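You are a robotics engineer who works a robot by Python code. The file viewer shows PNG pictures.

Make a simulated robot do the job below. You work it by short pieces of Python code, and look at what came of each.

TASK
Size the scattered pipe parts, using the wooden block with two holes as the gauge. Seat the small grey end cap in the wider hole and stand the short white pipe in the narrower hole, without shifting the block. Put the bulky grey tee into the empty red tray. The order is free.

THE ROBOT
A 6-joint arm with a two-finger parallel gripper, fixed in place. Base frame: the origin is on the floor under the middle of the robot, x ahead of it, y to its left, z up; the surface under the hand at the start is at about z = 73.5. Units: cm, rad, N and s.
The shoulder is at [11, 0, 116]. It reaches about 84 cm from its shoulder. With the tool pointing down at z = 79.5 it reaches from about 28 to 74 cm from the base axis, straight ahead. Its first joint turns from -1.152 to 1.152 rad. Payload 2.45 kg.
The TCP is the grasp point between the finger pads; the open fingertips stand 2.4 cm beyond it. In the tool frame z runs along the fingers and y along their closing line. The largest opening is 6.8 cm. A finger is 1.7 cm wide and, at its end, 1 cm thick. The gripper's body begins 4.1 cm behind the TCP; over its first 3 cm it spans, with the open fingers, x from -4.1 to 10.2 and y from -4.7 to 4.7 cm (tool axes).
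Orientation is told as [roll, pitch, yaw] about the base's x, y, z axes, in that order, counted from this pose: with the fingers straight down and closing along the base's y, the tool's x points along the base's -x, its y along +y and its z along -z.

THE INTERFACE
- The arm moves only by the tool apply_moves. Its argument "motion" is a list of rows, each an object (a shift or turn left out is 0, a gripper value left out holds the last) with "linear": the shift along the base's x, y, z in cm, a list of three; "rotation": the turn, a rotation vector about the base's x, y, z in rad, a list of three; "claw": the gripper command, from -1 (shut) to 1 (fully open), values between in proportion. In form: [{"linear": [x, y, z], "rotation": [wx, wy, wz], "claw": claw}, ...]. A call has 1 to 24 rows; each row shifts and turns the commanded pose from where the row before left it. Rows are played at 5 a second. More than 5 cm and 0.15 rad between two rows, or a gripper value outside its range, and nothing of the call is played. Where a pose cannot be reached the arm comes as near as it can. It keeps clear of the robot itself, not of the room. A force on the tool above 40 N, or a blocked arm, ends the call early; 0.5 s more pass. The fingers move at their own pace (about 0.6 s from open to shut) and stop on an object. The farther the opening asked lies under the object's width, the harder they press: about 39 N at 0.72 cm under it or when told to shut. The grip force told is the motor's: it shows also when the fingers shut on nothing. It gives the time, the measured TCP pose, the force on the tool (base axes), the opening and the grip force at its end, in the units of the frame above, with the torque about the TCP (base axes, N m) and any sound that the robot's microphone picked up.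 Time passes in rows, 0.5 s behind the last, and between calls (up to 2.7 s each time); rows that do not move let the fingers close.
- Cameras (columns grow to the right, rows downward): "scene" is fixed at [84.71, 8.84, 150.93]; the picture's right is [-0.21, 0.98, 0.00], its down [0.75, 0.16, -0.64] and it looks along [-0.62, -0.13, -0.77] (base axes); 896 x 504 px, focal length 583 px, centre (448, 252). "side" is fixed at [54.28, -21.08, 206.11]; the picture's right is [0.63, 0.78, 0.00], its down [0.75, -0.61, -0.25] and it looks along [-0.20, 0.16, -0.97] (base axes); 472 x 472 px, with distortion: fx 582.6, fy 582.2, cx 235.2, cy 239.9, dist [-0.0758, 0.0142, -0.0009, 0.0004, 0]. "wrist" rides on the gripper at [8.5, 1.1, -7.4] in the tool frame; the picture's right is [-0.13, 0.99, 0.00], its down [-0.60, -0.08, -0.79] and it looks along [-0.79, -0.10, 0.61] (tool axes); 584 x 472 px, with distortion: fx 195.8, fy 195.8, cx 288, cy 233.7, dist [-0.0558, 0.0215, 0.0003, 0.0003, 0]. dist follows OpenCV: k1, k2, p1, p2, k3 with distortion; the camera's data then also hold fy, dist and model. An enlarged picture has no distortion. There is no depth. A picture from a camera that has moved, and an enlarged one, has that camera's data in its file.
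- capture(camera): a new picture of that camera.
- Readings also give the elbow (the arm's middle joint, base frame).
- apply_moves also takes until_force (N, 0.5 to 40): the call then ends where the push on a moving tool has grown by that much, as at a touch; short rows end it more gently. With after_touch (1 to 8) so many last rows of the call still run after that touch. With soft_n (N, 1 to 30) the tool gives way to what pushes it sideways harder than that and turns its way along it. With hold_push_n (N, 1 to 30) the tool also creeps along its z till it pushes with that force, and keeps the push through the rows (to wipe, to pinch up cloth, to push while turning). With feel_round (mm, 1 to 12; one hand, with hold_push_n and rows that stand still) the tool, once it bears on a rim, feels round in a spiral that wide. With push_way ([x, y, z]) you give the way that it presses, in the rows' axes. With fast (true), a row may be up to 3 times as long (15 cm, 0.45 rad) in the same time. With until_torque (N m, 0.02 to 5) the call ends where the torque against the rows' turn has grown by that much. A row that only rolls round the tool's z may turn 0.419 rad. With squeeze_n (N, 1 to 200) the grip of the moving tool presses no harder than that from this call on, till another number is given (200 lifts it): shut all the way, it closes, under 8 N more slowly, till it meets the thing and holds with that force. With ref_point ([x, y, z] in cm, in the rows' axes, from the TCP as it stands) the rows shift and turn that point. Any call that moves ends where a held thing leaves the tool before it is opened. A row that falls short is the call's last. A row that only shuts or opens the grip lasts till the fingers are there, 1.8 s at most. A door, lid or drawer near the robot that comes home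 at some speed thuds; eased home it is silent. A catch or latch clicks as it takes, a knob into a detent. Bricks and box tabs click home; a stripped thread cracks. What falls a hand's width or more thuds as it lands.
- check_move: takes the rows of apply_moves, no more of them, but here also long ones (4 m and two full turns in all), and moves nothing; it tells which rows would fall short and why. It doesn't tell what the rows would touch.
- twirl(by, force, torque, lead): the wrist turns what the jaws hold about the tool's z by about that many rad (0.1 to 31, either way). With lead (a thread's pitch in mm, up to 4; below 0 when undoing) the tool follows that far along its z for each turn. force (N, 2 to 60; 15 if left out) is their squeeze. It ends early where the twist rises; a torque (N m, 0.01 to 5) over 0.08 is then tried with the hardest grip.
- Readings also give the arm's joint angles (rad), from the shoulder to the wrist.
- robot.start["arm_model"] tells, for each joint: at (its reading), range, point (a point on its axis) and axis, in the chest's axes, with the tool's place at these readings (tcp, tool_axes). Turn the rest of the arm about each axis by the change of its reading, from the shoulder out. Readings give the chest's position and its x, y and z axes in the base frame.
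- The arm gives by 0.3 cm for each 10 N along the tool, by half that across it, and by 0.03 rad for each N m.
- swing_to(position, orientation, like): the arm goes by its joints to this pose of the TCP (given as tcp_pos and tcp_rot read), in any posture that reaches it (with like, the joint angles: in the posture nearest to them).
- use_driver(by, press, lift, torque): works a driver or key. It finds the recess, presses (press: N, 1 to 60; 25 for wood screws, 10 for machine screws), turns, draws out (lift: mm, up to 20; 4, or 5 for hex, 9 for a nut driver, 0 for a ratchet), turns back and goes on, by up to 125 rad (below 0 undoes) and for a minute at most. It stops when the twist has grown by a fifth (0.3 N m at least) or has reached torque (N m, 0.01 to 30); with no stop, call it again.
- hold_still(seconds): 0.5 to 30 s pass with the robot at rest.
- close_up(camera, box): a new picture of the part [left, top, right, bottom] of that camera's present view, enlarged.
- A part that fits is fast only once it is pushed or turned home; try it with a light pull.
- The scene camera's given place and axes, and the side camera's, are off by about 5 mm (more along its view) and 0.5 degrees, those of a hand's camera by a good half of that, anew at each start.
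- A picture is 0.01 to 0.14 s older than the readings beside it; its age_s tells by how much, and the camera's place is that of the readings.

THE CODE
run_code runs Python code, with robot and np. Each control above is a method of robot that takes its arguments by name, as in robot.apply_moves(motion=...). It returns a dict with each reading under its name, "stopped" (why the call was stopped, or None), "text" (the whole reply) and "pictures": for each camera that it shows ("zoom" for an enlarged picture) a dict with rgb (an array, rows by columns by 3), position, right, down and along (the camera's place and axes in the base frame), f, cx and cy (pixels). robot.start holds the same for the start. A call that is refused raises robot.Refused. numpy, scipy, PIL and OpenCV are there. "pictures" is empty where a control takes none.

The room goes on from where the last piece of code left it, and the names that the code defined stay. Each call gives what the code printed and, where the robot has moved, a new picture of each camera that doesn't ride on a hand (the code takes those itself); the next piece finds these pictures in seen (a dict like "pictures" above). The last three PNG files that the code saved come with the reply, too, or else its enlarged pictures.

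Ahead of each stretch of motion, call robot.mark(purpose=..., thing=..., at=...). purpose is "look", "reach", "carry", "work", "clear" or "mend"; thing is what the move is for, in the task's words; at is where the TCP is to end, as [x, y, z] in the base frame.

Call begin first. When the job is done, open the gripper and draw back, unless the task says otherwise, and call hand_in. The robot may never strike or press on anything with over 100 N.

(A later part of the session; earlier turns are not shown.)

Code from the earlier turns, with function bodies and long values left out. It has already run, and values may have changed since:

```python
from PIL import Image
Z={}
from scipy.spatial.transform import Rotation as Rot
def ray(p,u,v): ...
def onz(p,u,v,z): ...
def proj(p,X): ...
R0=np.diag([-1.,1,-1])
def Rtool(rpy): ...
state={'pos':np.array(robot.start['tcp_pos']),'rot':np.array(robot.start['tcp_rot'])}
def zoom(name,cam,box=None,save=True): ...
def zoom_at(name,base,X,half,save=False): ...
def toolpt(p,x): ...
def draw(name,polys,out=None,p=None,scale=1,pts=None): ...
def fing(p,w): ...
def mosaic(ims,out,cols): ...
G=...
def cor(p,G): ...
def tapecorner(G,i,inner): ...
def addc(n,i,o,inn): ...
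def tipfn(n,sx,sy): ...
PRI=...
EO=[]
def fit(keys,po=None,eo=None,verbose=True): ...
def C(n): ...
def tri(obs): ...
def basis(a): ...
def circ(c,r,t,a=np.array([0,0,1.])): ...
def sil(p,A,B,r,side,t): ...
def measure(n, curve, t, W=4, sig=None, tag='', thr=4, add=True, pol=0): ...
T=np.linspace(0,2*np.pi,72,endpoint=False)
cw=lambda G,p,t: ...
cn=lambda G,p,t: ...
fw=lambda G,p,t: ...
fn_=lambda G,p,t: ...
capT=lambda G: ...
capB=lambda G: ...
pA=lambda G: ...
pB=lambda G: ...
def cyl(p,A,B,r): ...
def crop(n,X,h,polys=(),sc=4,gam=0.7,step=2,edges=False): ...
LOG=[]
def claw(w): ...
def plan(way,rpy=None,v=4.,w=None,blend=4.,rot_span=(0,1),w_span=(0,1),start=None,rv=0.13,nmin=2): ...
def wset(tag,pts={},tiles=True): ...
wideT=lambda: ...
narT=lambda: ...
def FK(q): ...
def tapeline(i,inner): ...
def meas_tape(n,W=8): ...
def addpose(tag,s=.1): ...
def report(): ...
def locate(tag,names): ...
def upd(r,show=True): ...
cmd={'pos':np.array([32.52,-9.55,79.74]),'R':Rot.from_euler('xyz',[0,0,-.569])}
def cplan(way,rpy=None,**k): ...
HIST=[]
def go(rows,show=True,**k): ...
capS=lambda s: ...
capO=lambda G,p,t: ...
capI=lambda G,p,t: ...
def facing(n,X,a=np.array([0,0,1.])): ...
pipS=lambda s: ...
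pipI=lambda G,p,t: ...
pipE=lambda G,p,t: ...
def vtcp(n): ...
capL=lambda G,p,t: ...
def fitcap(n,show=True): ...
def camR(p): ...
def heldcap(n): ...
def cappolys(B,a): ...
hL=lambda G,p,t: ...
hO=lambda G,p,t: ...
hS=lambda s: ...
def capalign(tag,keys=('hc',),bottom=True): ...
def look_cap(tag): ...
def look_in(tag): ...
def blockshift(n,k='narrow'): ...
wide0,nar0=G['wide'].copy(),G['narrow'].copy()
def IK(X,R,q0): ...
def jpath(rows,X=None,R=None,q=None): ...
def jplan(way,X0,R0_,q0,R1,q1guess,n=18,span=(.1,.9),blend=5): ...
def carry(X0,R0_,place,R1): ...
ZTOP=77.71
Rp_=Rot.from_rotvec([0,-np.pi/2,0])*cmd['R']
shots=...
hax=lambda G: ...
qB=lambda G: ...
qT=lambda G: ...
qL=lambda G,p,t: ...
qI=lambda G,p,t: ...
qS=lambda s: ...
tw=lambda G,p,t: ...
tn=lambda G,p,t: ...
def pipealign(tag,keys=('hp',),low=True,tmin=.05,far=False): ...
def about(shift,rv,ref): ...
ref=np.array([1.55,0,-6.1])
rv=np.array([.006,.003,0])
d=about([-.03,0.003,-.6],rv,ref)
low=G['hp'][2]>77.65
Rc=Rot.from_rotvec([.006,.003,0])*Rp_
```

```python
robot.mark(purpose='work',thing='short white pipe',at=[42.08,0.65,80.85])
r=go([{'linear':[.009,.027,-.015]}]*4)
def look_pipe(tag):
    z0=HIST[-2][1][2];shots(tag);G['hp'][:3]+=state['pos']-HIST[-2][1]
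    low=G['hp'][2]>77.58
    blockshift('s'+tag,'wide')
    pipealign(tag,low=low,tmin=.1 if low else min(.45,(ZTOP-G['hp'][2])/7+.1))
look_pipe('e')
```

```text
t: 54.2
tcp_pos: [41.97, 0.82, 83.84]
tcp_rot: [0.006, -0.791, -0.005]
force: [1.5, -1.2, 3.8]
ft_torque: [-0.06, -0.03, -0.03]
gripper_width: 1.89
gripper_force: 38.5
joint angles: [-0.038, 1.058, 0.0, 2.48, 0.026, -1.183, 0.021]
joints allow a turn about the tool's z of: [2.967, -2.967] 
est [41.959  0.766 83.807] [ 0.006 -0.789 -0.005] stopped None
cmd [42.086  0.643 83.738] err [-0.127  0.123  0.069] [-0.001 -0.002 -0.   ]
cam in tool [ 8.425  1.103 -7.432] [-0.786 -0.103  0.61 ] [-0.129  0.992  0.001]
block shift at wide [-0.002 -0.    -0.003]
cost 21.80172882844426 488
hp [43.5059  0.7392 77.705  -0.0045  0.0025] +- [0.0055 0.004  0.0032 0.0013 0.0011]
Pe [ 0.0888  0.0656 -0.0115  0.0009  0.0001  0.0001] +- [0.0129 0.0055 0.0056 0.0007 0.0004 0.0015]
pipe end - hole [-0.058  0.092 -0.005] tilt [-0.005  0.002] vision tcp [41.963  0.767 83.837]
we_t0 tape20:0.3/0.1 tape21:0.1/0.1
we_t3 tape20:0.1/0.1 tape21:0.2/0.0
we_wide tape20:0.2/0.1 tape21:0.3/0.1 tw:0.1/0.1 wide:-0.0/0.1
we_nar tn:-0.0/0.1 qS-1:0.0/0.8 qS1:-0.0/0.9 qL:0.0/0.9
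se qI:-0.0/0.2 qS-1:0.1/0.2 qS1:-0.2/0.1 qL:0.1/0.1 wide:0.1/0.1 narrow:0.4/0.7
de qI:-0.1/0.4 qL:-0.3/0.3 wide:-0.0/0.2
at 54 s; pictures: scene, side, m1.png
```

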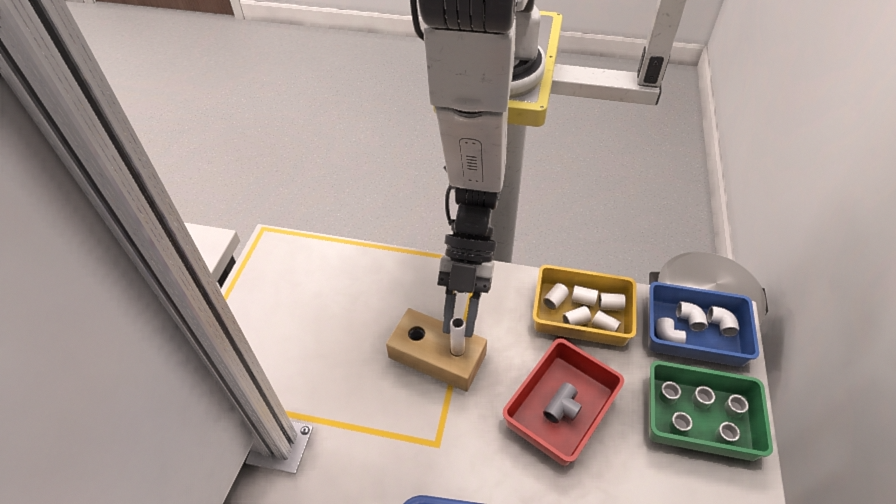

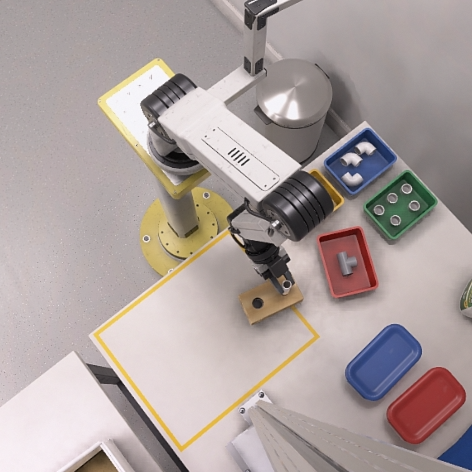

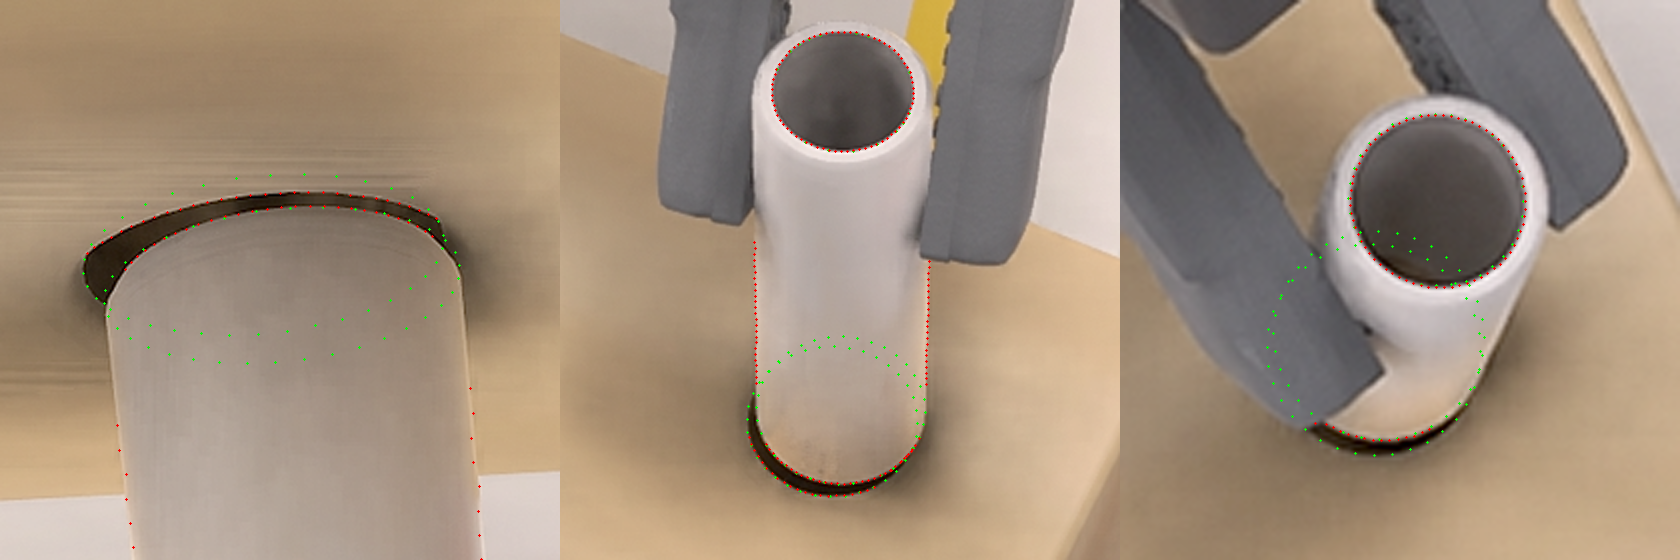

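```python
r=go([{'linear':[.025,0,0]}]*2)
look_pipe('f')
```

```text
t: 54.7
tcp_pos: [41.95, 0.83, 83.84]
tcp_rot: [0.007, -0.787, -0.003]
force: [0.1, 0.1, -0.2]
ft_torque: [0.03, -0.01, 0.03]
gripper_width: 1.89
gripper_force: 38.1
joint angles: [-0.038, 1.056, 0.0, 2.48, 0.026, -1.182, 0.021]
joints allow a turn about the tool's z of: [2.967, -2.967] 
est [41.993  0.77  83.844] [ 0.007 -0.787 -0.004] stopped None
cmd [42.136  0.643 83.738] err [-0.143  0.127  0.106] [-0.001 -0.001  0.001]
cam in tool [ 8.358  1.104 -7.416] [-0.786 -0.103  0.609] [-0.13   0.992  0.   ]
block shift at wide [-0.002 -0.    -0.003]
cost 24.820256942004768 483
hp [43.4934  0.7539 77.7052 -0.0034  0.0019] +- [0.0057 0.0041 0.0032 0.0014 0.0011]
Pf [-0.0177  0.0711 -0.0871 -0.0002  0.0003  0.0004] +- [0.0132 0.0057 0.0057 0.0007 0.0004 0.0016]
pipe end - hole [-0.071  0.106 -0.005] tilt [-0.003  0.002] vision tcp [41.949  0.773 83.836]
wf_t0 tape20:0.3/0.1 tape21:0.1/0.0
wf_t3 tape20:0.1/0.0 tape21:0.2/0.1
wf_wide tape20:0.3/0.1 tape21:0.3/0.1 tw:0.1/0.1 wide:-0.0/0.1
wf_nar tn:-0.0/0.1 qS-1:0.1/0.9 qS1:-0.0/0.9 qL:0.1/0.9
sf qI:0.0/0.2 qS-1:0.1/0.2 qS1:-0.3/0.1 qL:0.1/0.1 wide:0.1/0.1 narrow:0.4/0.8
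df qI:-0.0/0.5 qL:-0.4/0.5 wide:-0.0/0.2
at 55 s; pictures: scene, side, m1.png
```

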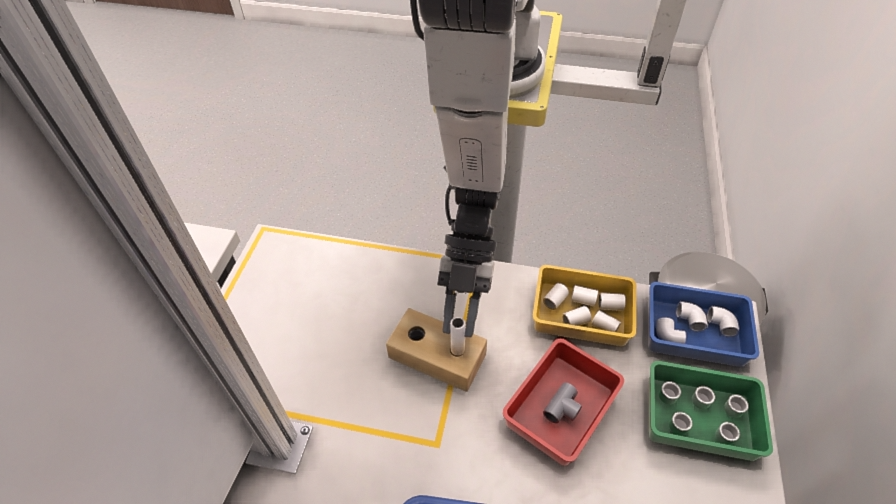

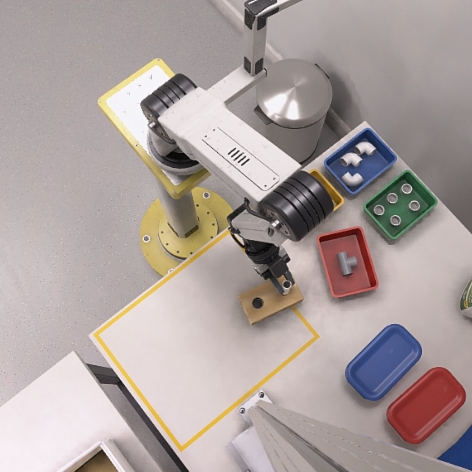

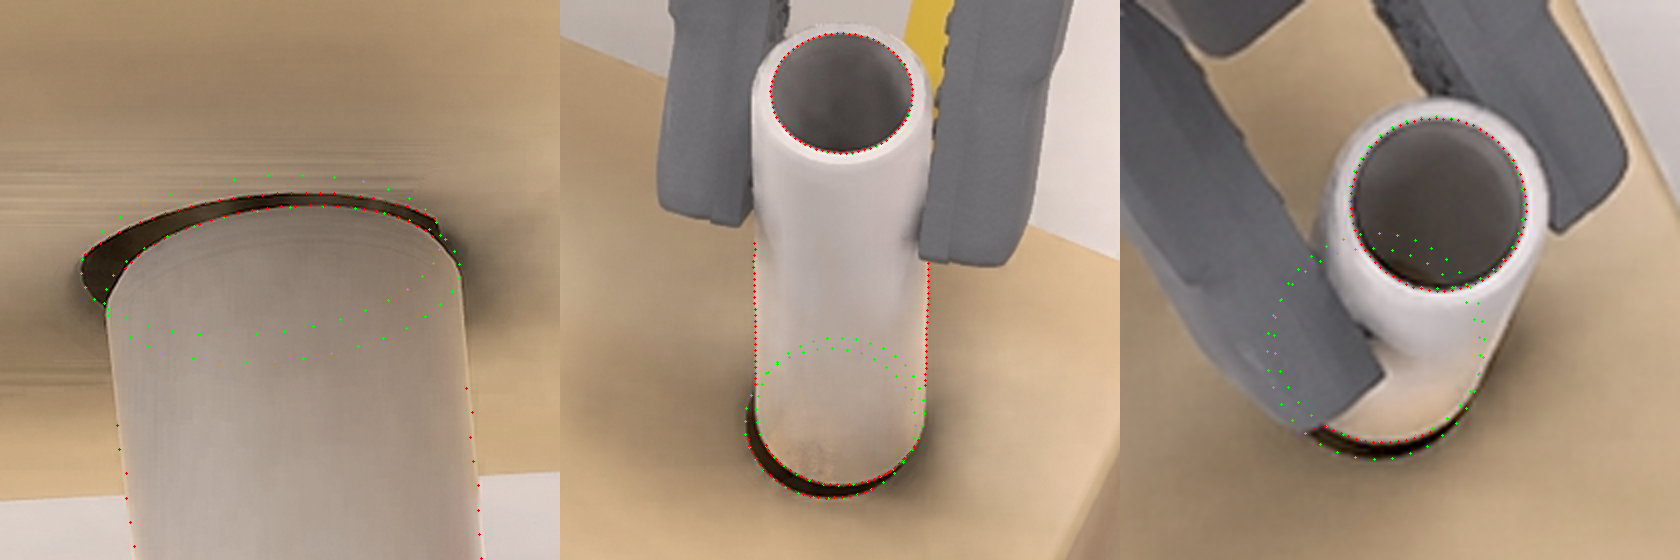

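```python
r=go([{'linear':[0,0,0]}]*3,hold_push_n=5,feel_round=2)
look_pipe('g')
```

```text
t: 61.5
tcp_pos: [43.09, 0.85, 83.78]
tcp_rot: [0.005, -0.784, -0.002]
force: [-1.3, -0.1, -0.4]
mean force: [-1.15, 0.1, 5.35]
ft_torque: [0.03, 0.02, 0.01]
gripper_width: 1.89
gripper_force: 38.6
joint angles: [-0.04, 1.04, 0.0, 2.454, 0.028, -1.138, 0.019]
joints allow a turn about the tool's z of: [2.967, -2.967]
the tool went since the first touch: [0.99, 0.13, 0.01]
stopped in row 3: it sank and bears again, or is held from two sides; the commanded pose is now the measured one 
est [43.137  0.838 83.846] [ 0.005 -0.785 -0.003] stopped stopped in row 3: it sank and bears again, or is held from two sides; the commanded pose is now the measured one
cmd [43.137  0.838 83.846] err [0. 0. 0.] [0. 0. 0.]
cam in tool [ 8.444  1.16  -7.347] [-0.786 -0.102  0.609] [-0.129  0.992 -0.   ]
block shift at wide [ 0.007  0.001 -0.003]
cost 24.545103864755966 479
hp [44.6126  0.8293 77.7001  0.0008  0.0025] +- [0.0055 0.0041 0.0033 0.0013 0.0011]
Pg [-0.0176  0.015   0.0197  0.0001  0.      0.0005] +- [0.0111 0.0053 0.0053 0.0007 0.0003 0.0014]
pipe end - hole [ 1.049  0.182 -0.01 ] tilt [0.001 0.003] vision tcp [43.081  0.841 83.834]
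wg_t0 tape20:0.1/0.2 tape21:0.1/0.1
wg_t3 tape20:0.2/0.0 tape21:0.1/0.0
wg_wide tape20:0.2/0.1 tape21:0.4/0.1 tw:-0.0/0.1 wide:-0.0/0.1
wg_nar tn:-0.0/0.2 qS-1:0.1/0.9 qS1:-0.1/0.9 qL:-0.0/1.0
sg qI:-0.0/0.2 qS-1:0.1/0.2 qS1:-0.3/0.6 qL:0.1/0.1 wide:0.1/0.2 narrow:-1.7/1.0
dg qI:-0.0/0.5 qL:-0.2/0.4 wide:-0.0/0.3
at 61 s; pictures: scene, side, m1.png
```

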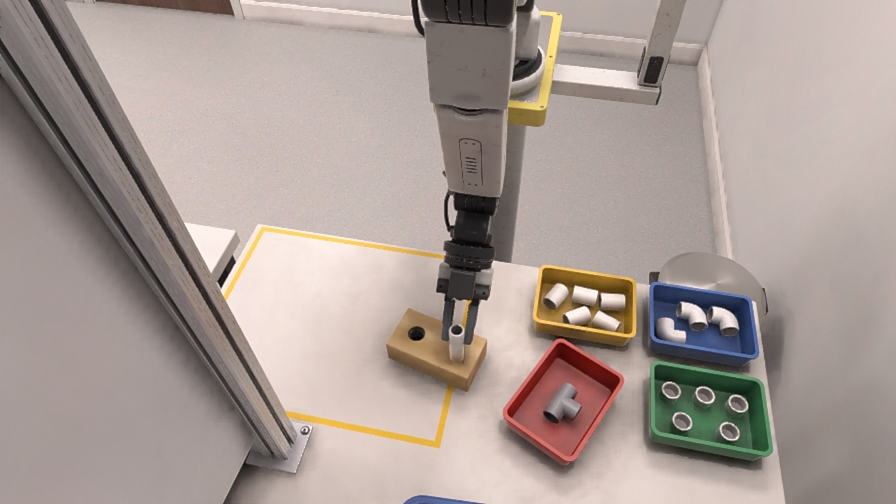

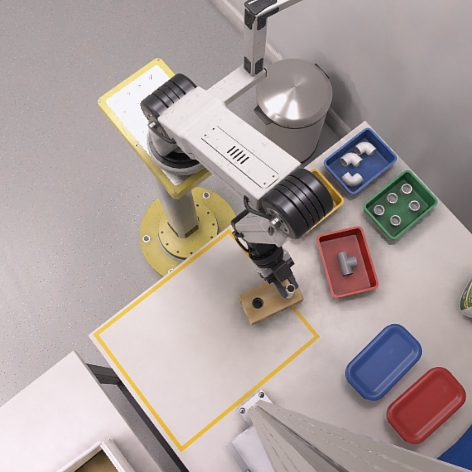

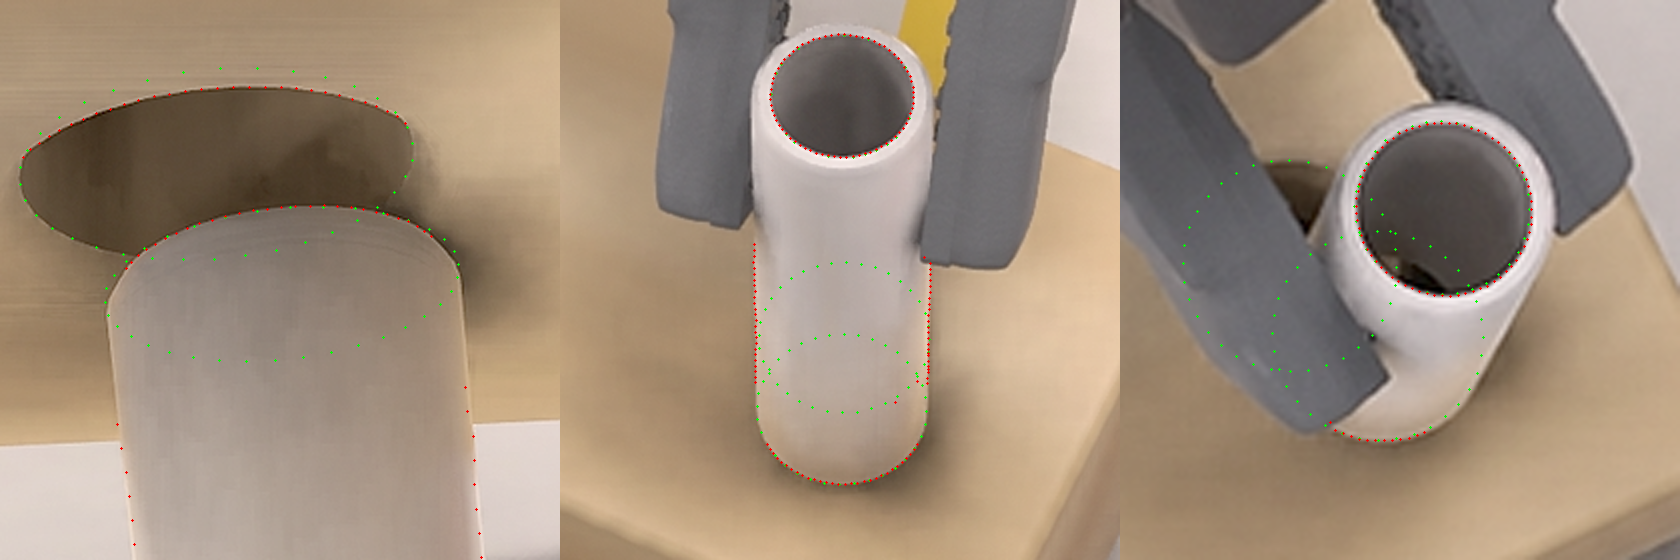

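```python
robot.mark(purpose='mend',thing='short white pipe',at=[42.08,0.66,83.95])
r=go([{'linear':[-.1,-.02,.25]},{'linear':[-.45,-.07,.15]},{'linear':[-.4,-.05,0]},{'linear':[-.07,0,-.13]},{'linear':[0,0,-.15]}],until_force=6)
look_pipe('h')
```

```text
t: 62.8
tcp_pos: [42.0, 0.68, 83.98]
tcp_rot: [0.005, -0.784, -0.004]
force: [0.7, -0.3, -0.2]
ft_torque: [-0.03, 0.02, -0.01]
gripper_width: 1.89
gripper_force: 39.0
joint angles: [-0.035, 1.047, 0.0, 2.484, 0.024, -1.175, 0.017]
joints allow a turn about the tool's z of: [2.967, -2.967] 
est [42.022  0.689 84.016] [ 0.005 -0.785 -0.003] stopped None
cmd [42.117  0.698 83.966] err [-0.095 -0.009  0.049] [-0.     0.    -0.001]
cam in tool [ 8.405  1.162 -7.45 ] [-0.786 -0.101  0.61 ] [-0.128  0.992 -0.001]
block shift at wide [ 0.008  0.001 -0.003]
cost 22.558754771715105 490
hp [43.4898  0.6902 77.8921 -0.0006  0.0024] +- [0.0055 0.004  0.0032 0.0013 0.0011]
Ph [ 0.0109  0.013  -0.0494  0.0004 -0.0005 -0.    ] +- [0.0132 0.0057 0.0059 0.0007 0.0004 0.0015]
pipe end - hole [-0.074  0.043  0.182] tilt [-0.001  0.002] vision tcp [41.95   0.697 84.029]
wh_t0 tape20:0.1/0.2 tape21:0.1/0.1
wh_t3 tape20:0.1/0.0 tape21:0.1/0.1
wh_wide tape20:0.2/0.1 tape21:0.3/0.1 tw:0.0/0.1 wide:-0.0/0.1
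wh_nar tn:-0.0/0.1 qS-1:0.1/0.9 qS1:-0.1/0.8 qL:-0.0/0.9
sh qI:-0.0/0.2 qS-1:0.2/0.2 qS1:-0.2/0.1 qL:0.1/0.1 wide:0.1/0.2 narrow:-0.2/0.5
dh qI:-0.1/0.5 qL:-0.3/0.4 wide:-0.0/0.3
at 63 s; pictures: scene, side, m1.png
```

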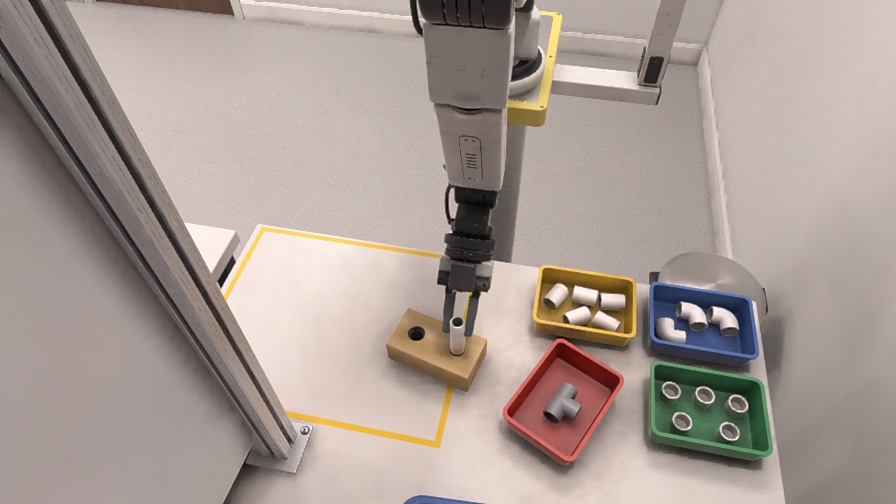

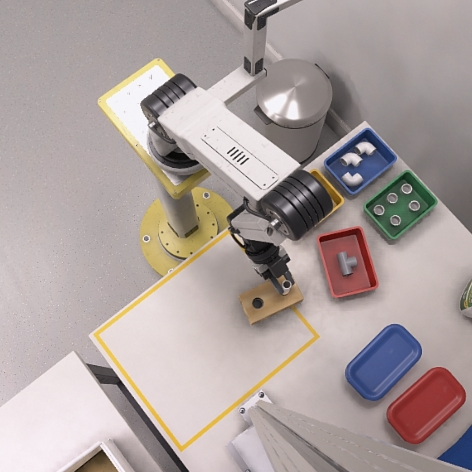

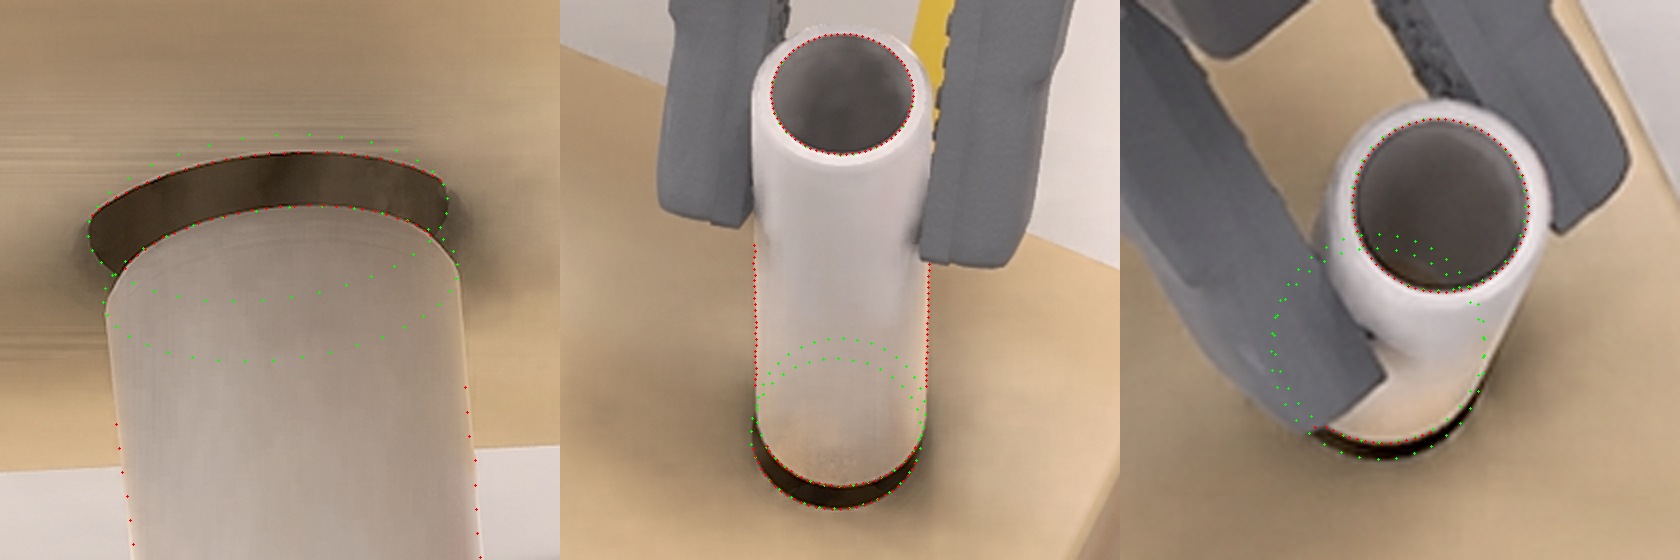

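```python
robot.mark(purpose='carry',thing='short white pipe',at=[42.08,0.66,80.85])
r=go([{'linear':[.085,-.025,-.12]},{'linear':[0,0,-.15]},{'linear':[0,0,-.15]},{'linear':[0,0,-.15]}],until_force=6)
look_pipe('i')
```

```text
t: 64.2
tcp_pos: [42.04, 0.65, 83.71]
tcp_rot: [0.005, -0.784, -0.002]
force: [-1.2, -0.6, -0.5]
ft_torque: [0.0, -0.01, -0.01]
gripper_width: 1.89
gripper_force: 39.1
joint angles: [-0.037, 1.052, 0.0, 2.477, 0.024, -1.173, 0.017]
joints allow a turn about the tool's z of: [2.967, -2.967]
stopped in row 4: the force on the tool changed by as much as was asked; the commanded pose now lies on the row's line, as far along as the tool got 
est [42.13   0.731 83.824] [ 0.005 -0.785 -0.001] stopped stopped in row 4: the force on the tool changed by as much as was asked; the commanded pose now lies on the row's line, as far along as the tool got
cmd [42.13   0.731 83.824] err [0. 0. 0.] [0. 0. 0.]
cam in tool [ 8.358  1.261 -7.434] [-0.786 -0.104  0.61 ] [-0.129  0.992  0.002]
block shift at wide [ 0.008  0.001 -0.003]
cost 22.584090628460217 490
hp [43.6096  0.7133 77.6984  0.0003  0.0024] +- [0.0055 0.004  0.0032 0.0013 0.0011]
Pi [-0.0082 -0.0779 -0.0749  0.0006 -0.0003  0.    ] +- [0.0126 0.0056 0.0056 0.0007 0.0004 0.0015]
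pipe end - hole [ 0.046  0.066 -0.012] tilt [0.    0.002] vision tcp [42.083  0.748 83.836]
wi_t0 tape20:0.3/0.1 tape21:0.1/0.1
wi_t3 tape20:0.2/0.0 tape21:0.1/0.1
wi_wide tape20:0.2/0.1 tape21:0.4/0.1 tw:0.0/0.1 wide:-0.0/0.2
wi_nar tn:0.0/0.1 qS-1:0.1/0.8 qS1:-0.1/0.9 qL:-0.0/0.9
si qI:-0.0/0.2 qS-1:0.2/0.2 qS1:-0.2/0.1 qL:0.1/0.1 wide:0.1/0.2 narrow:0.9/1.2
di qI:-0.1/0.4 qL:-0.1/0.4 wide:-0.0/0.3
at 64 s; pictures: scene, side, m1.png
```

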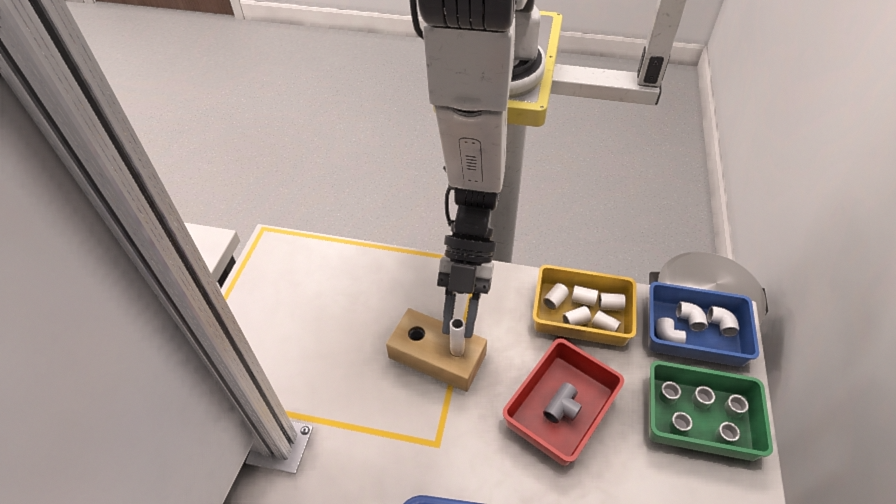

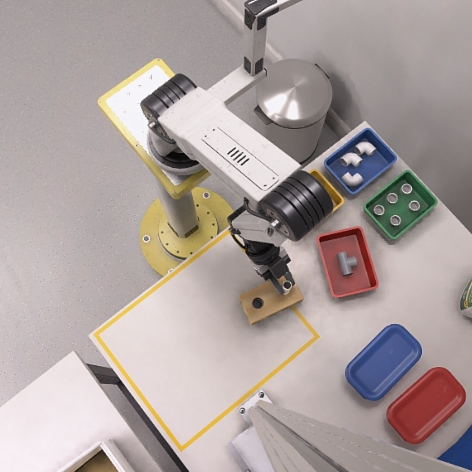

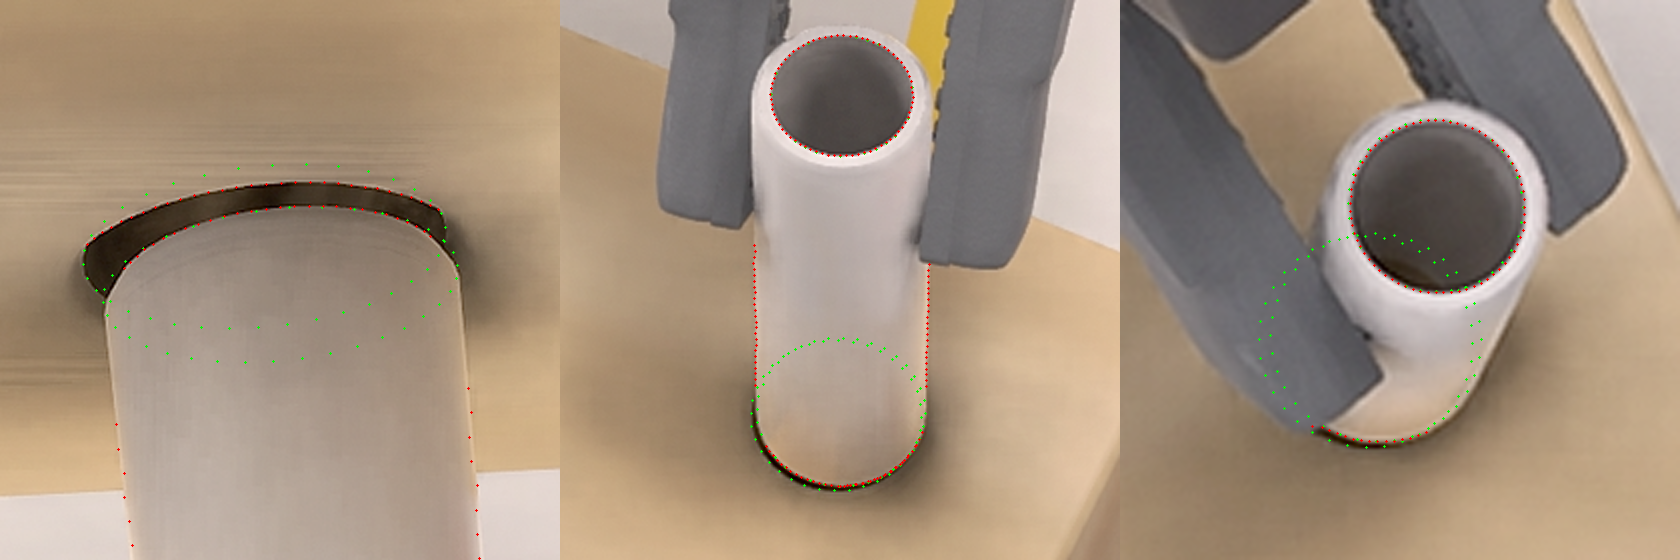

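```python
robot.mark(purpose='work',thing='short white pipe',at=[42.08,0.66,80.85])
r=go([{'linear':[0,0,0]}]*3,hold_push_n=6,feel_round=2,push_way=[0,0,-1])
look_pipe('j')
```

```text
t: 73.2
tcp_pos: [41.94, 0.88, 80.73]
tcp_rot: [0.005, -0.788, -0.003]
force: [-0.4, -0.2, -0.3]
mean force: [0.01, -0.32, 3.1]
ft_torque: [0.02, 0.02, 0.0]
gripper_width: 1.89
gripper_force: 38.9
joint angles: [-0.049, 1.175, 0.0, 2.405, 0.035, -1.227, 0.024]
joints allow a turn about the tool's z of: [2.967, -2.967]
the tool went since the first touch: [-0.17, 0.23, -3.0]
stopped in row 3: it sank and bears again, or is held from two sides; the commanded pose is now the measured one 
est [41.934  0.917 80.799] [ 0.004 -0.789 -0.002] stopped stopped in row 3: it sank and bears again, or is held from two sides; the commanded pose is now the measured one
cmd [41.934  0.917 80.799] err [0. 0. 0.] [0. 0. 0.]
cam in tool [ 8.318  1.246 -7.388] [-0.787 -0.102  0.609] [-0.13   0.992 -0.002]
block shift at wide [-0.035  0.273 -0.009]
cost 26.75235944247742 298
hp [43.3504  0.9233 74.7498  0.0146  0.004 ] +- [0.0543 0.0133 0.0228 0.0081 0.0024]
Pj [-0.1215 -0.2552 -0.0214  0.001   0.0003 -0.0006] +- [0.0183 0.0093 0.0045 0.0006 0.0013 0.0019]
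pipe end - hole [-0.214  0.276 -2.96 ] tilt [0.015 0.004] vision tcp [41.836  0.75  80.867]
wj_wide tw:0.0/0.1 wide:-0.0/0.7
wj_nar tn:-0.0/1.1 qS-1:-0.0/0.8 qS1:-0.5/1.6
sj qI:0.2/0.2 qS-1:0.4/0.1 qS1:-0.5/0.0 wide:0.5/1.7 narrow:-0.2/1.4
dj qI:-0.0/0.1 wide:-0.2/1.6
at 73 s; pictures: scene, side, m1.png
```

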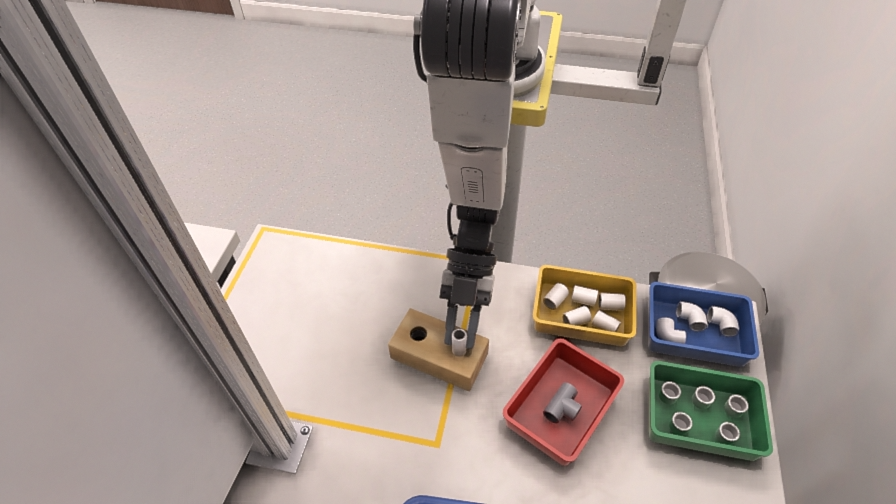

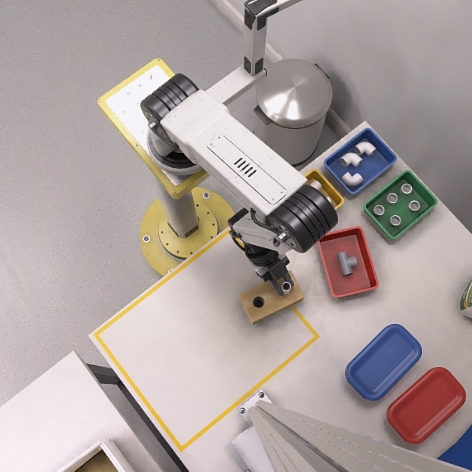

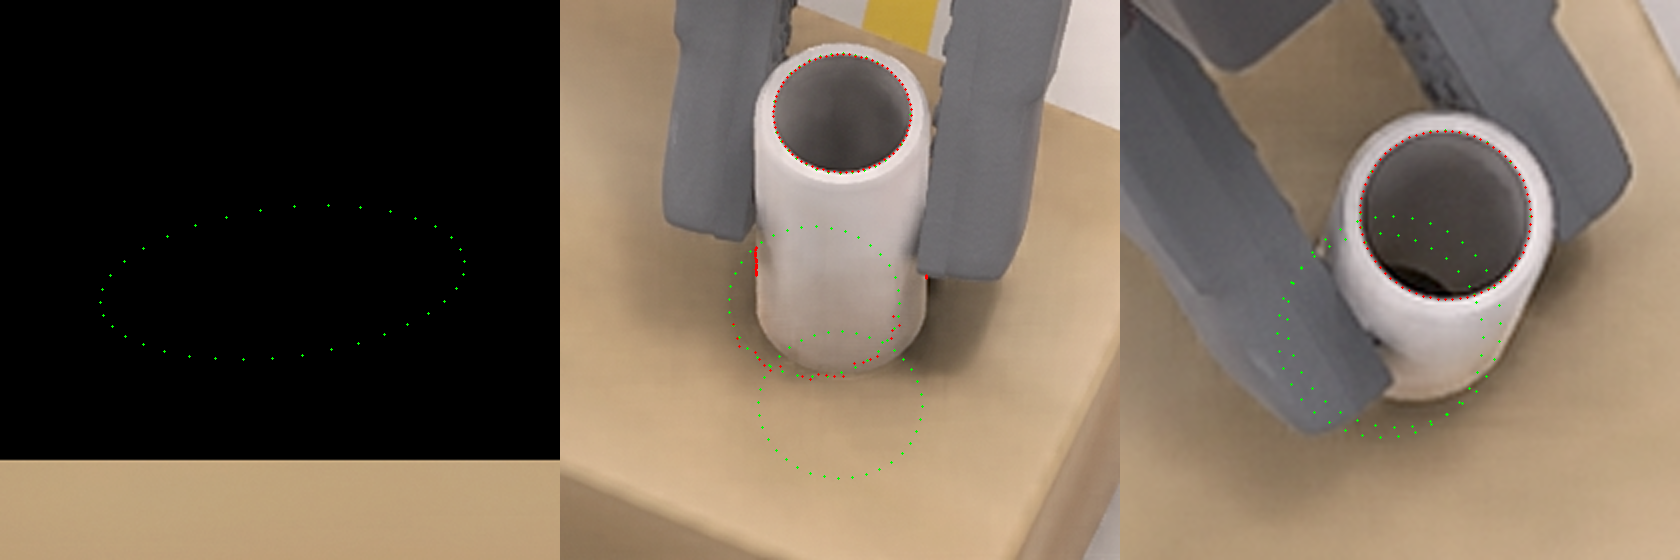

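```python
end=np.array([42.5,.95,91.])
rows=cplan([[41.8,.92,84.0],end],[0.003,-.3,0],v=2.2,blend=2,rot_span=(.25,1),rv=.12)
ck=robot.check_move(motion=rows)['text'];print(ck)
X=cmd['pos'].copy();R=cmd['R']
for row in rows:
    X=X+row['linear'];R=Rot.from_rotvec(row['rotation'])*R;print('pipe top in tool',((R.as_matrix()@R0).T@(np.array([43.45,.93,81.72])-X)).round(1))
if ck.startswith('every'):
    robot.mark(purpose='clear',thing='short white pipe',at=[float(x) for x in end])
    r=go([{'claw':claw(4.6)}]+rows)
    zoom('sk','scene',[365,300,514,384],False);zoom('dk','side',[232,258,312,338],False);zoom('sk2','scene',[480,250,790,480],False)
    mosaic([Z['sk']['rgb'],Z['dk']['rgb']],'m1.png',2);Image.fromarray(Z['sk2']['rgb']).save('m2.png')
```

```text
every row is in reach
pipe top in tool [-1.5  0.   0.7]
pipe top in tool [-0.7  0.   1.5]
pipe top in tool [0.4 0.  2.8]
pipe top in tool [ 1.3 -0.   4.2]
pipe top in tool [ 1.8 -0.   5.9]
pipe top in tool [ 2.  -0.   7.6]
pipe top in tool [ 1.9 -0.   8.8]
pipe top in tool [ 1.8 -0.   9.1]
t: 75.6
tcp_pos: [42.5, 0.88, 91.19]
tcp_rot: [0.006, -0.304, -0.003]
force: [0.0, 0.1, 0.5]
ft_torque: [0.01, 0.03, 0.02]
gripper_width: 4.6
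gripper_force: 0.0
joint angles: [-0.03, 0.543, 0.0, 2.466, 0.017, -0.171, 0.014]
joints allow a turn about the tool's z of: [2.967, -2.967] 
est [42.509  0.889 91.141] [ 0.006 -0.304 -0.003] stopped None
cmd [42.5   0.95 91.  ] err [ 0.009 -0.061  0.141] [ 0.003 -0.004 -0.002]
at 76 s; pictures: scene, side, m1.png, m2.png
```

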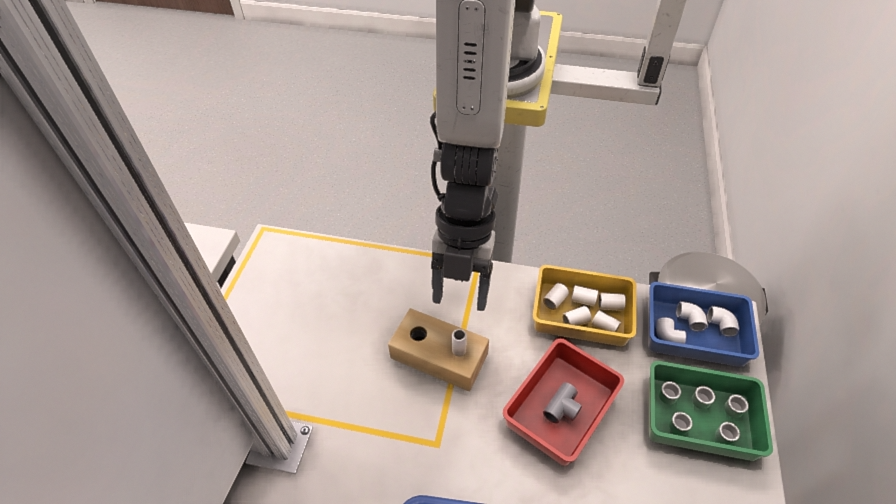

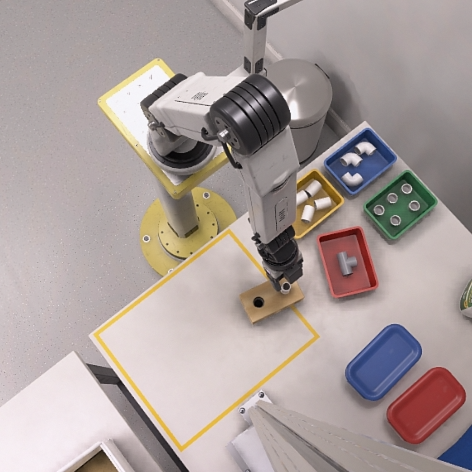

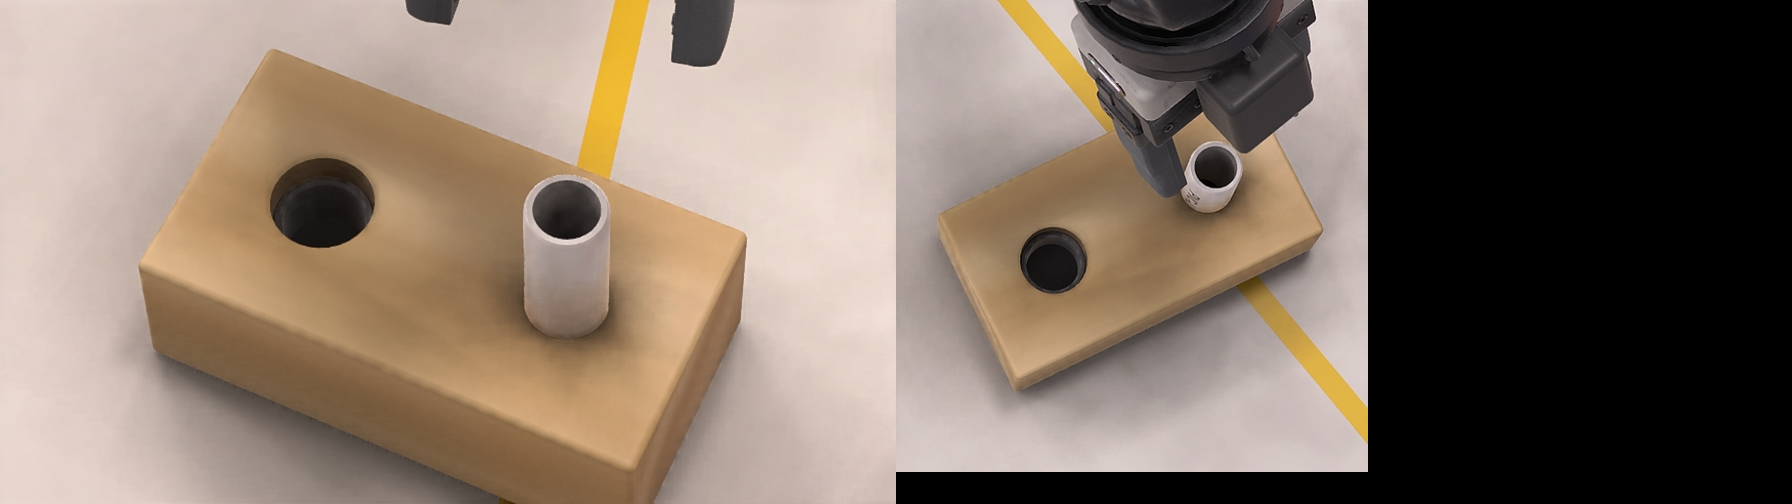

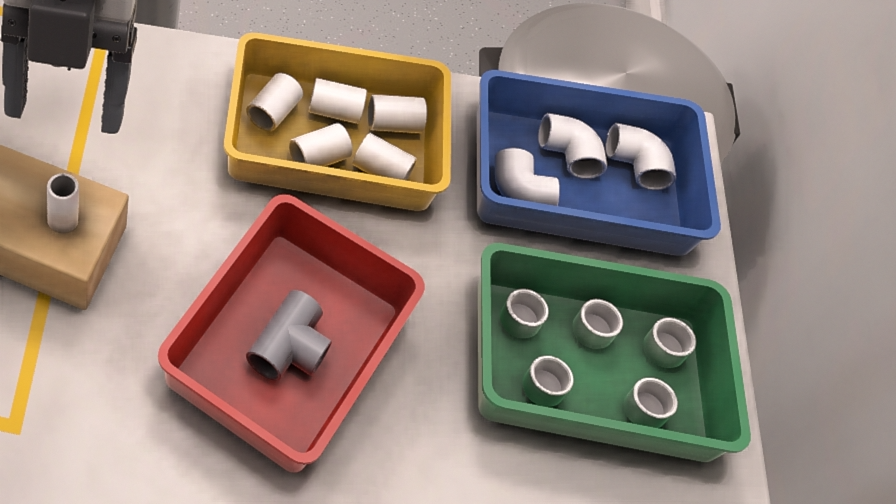

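```python
EO[:]=[]
G['wide'][:2]+=[-.04,.27];G['hp']=np.array([43.45,.93,74.75,0,0]);PRI['hp']=(G['hp'].copy(),np.array([1,1,1,1e-4,1e-4]))
for W in(8,3):
    for n in['sk','dk']:measure(n,cw,T,W,tag='wide');measure(n,qI,T,min(W,5),tag='qI')
    fit(['wide','hp'],po=[],verbose=False)
print('wide shift',G['wide']-wide0,'pipe vs first narrow hole',G['hp'][:2]-nar0[:2],'pipe depth',ZTOP-G['hp'][2])
zoom('wz','wrist',None,False);zoom_at('wz2','wz',(wideT()+narT())/2+[0,0,1],70,True)
```

```text
wide shift [-0.18  -0.004 -0.003] pipe vs first narrow hole [-0.185  0.002] pipe depth 2.978741665092201
at 76 s; pictures: wz2.png
```

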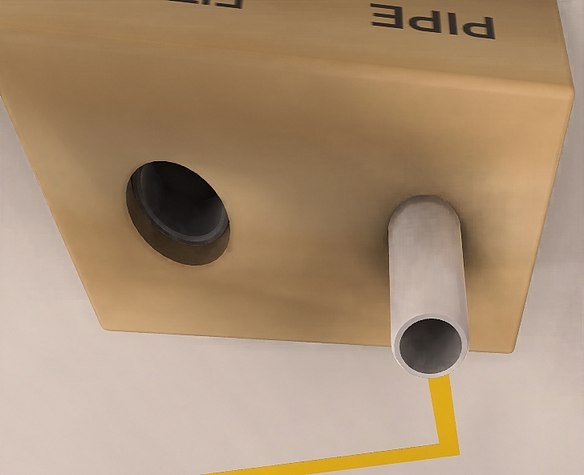

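Request:
hand_in()

```text
Handed in.
```

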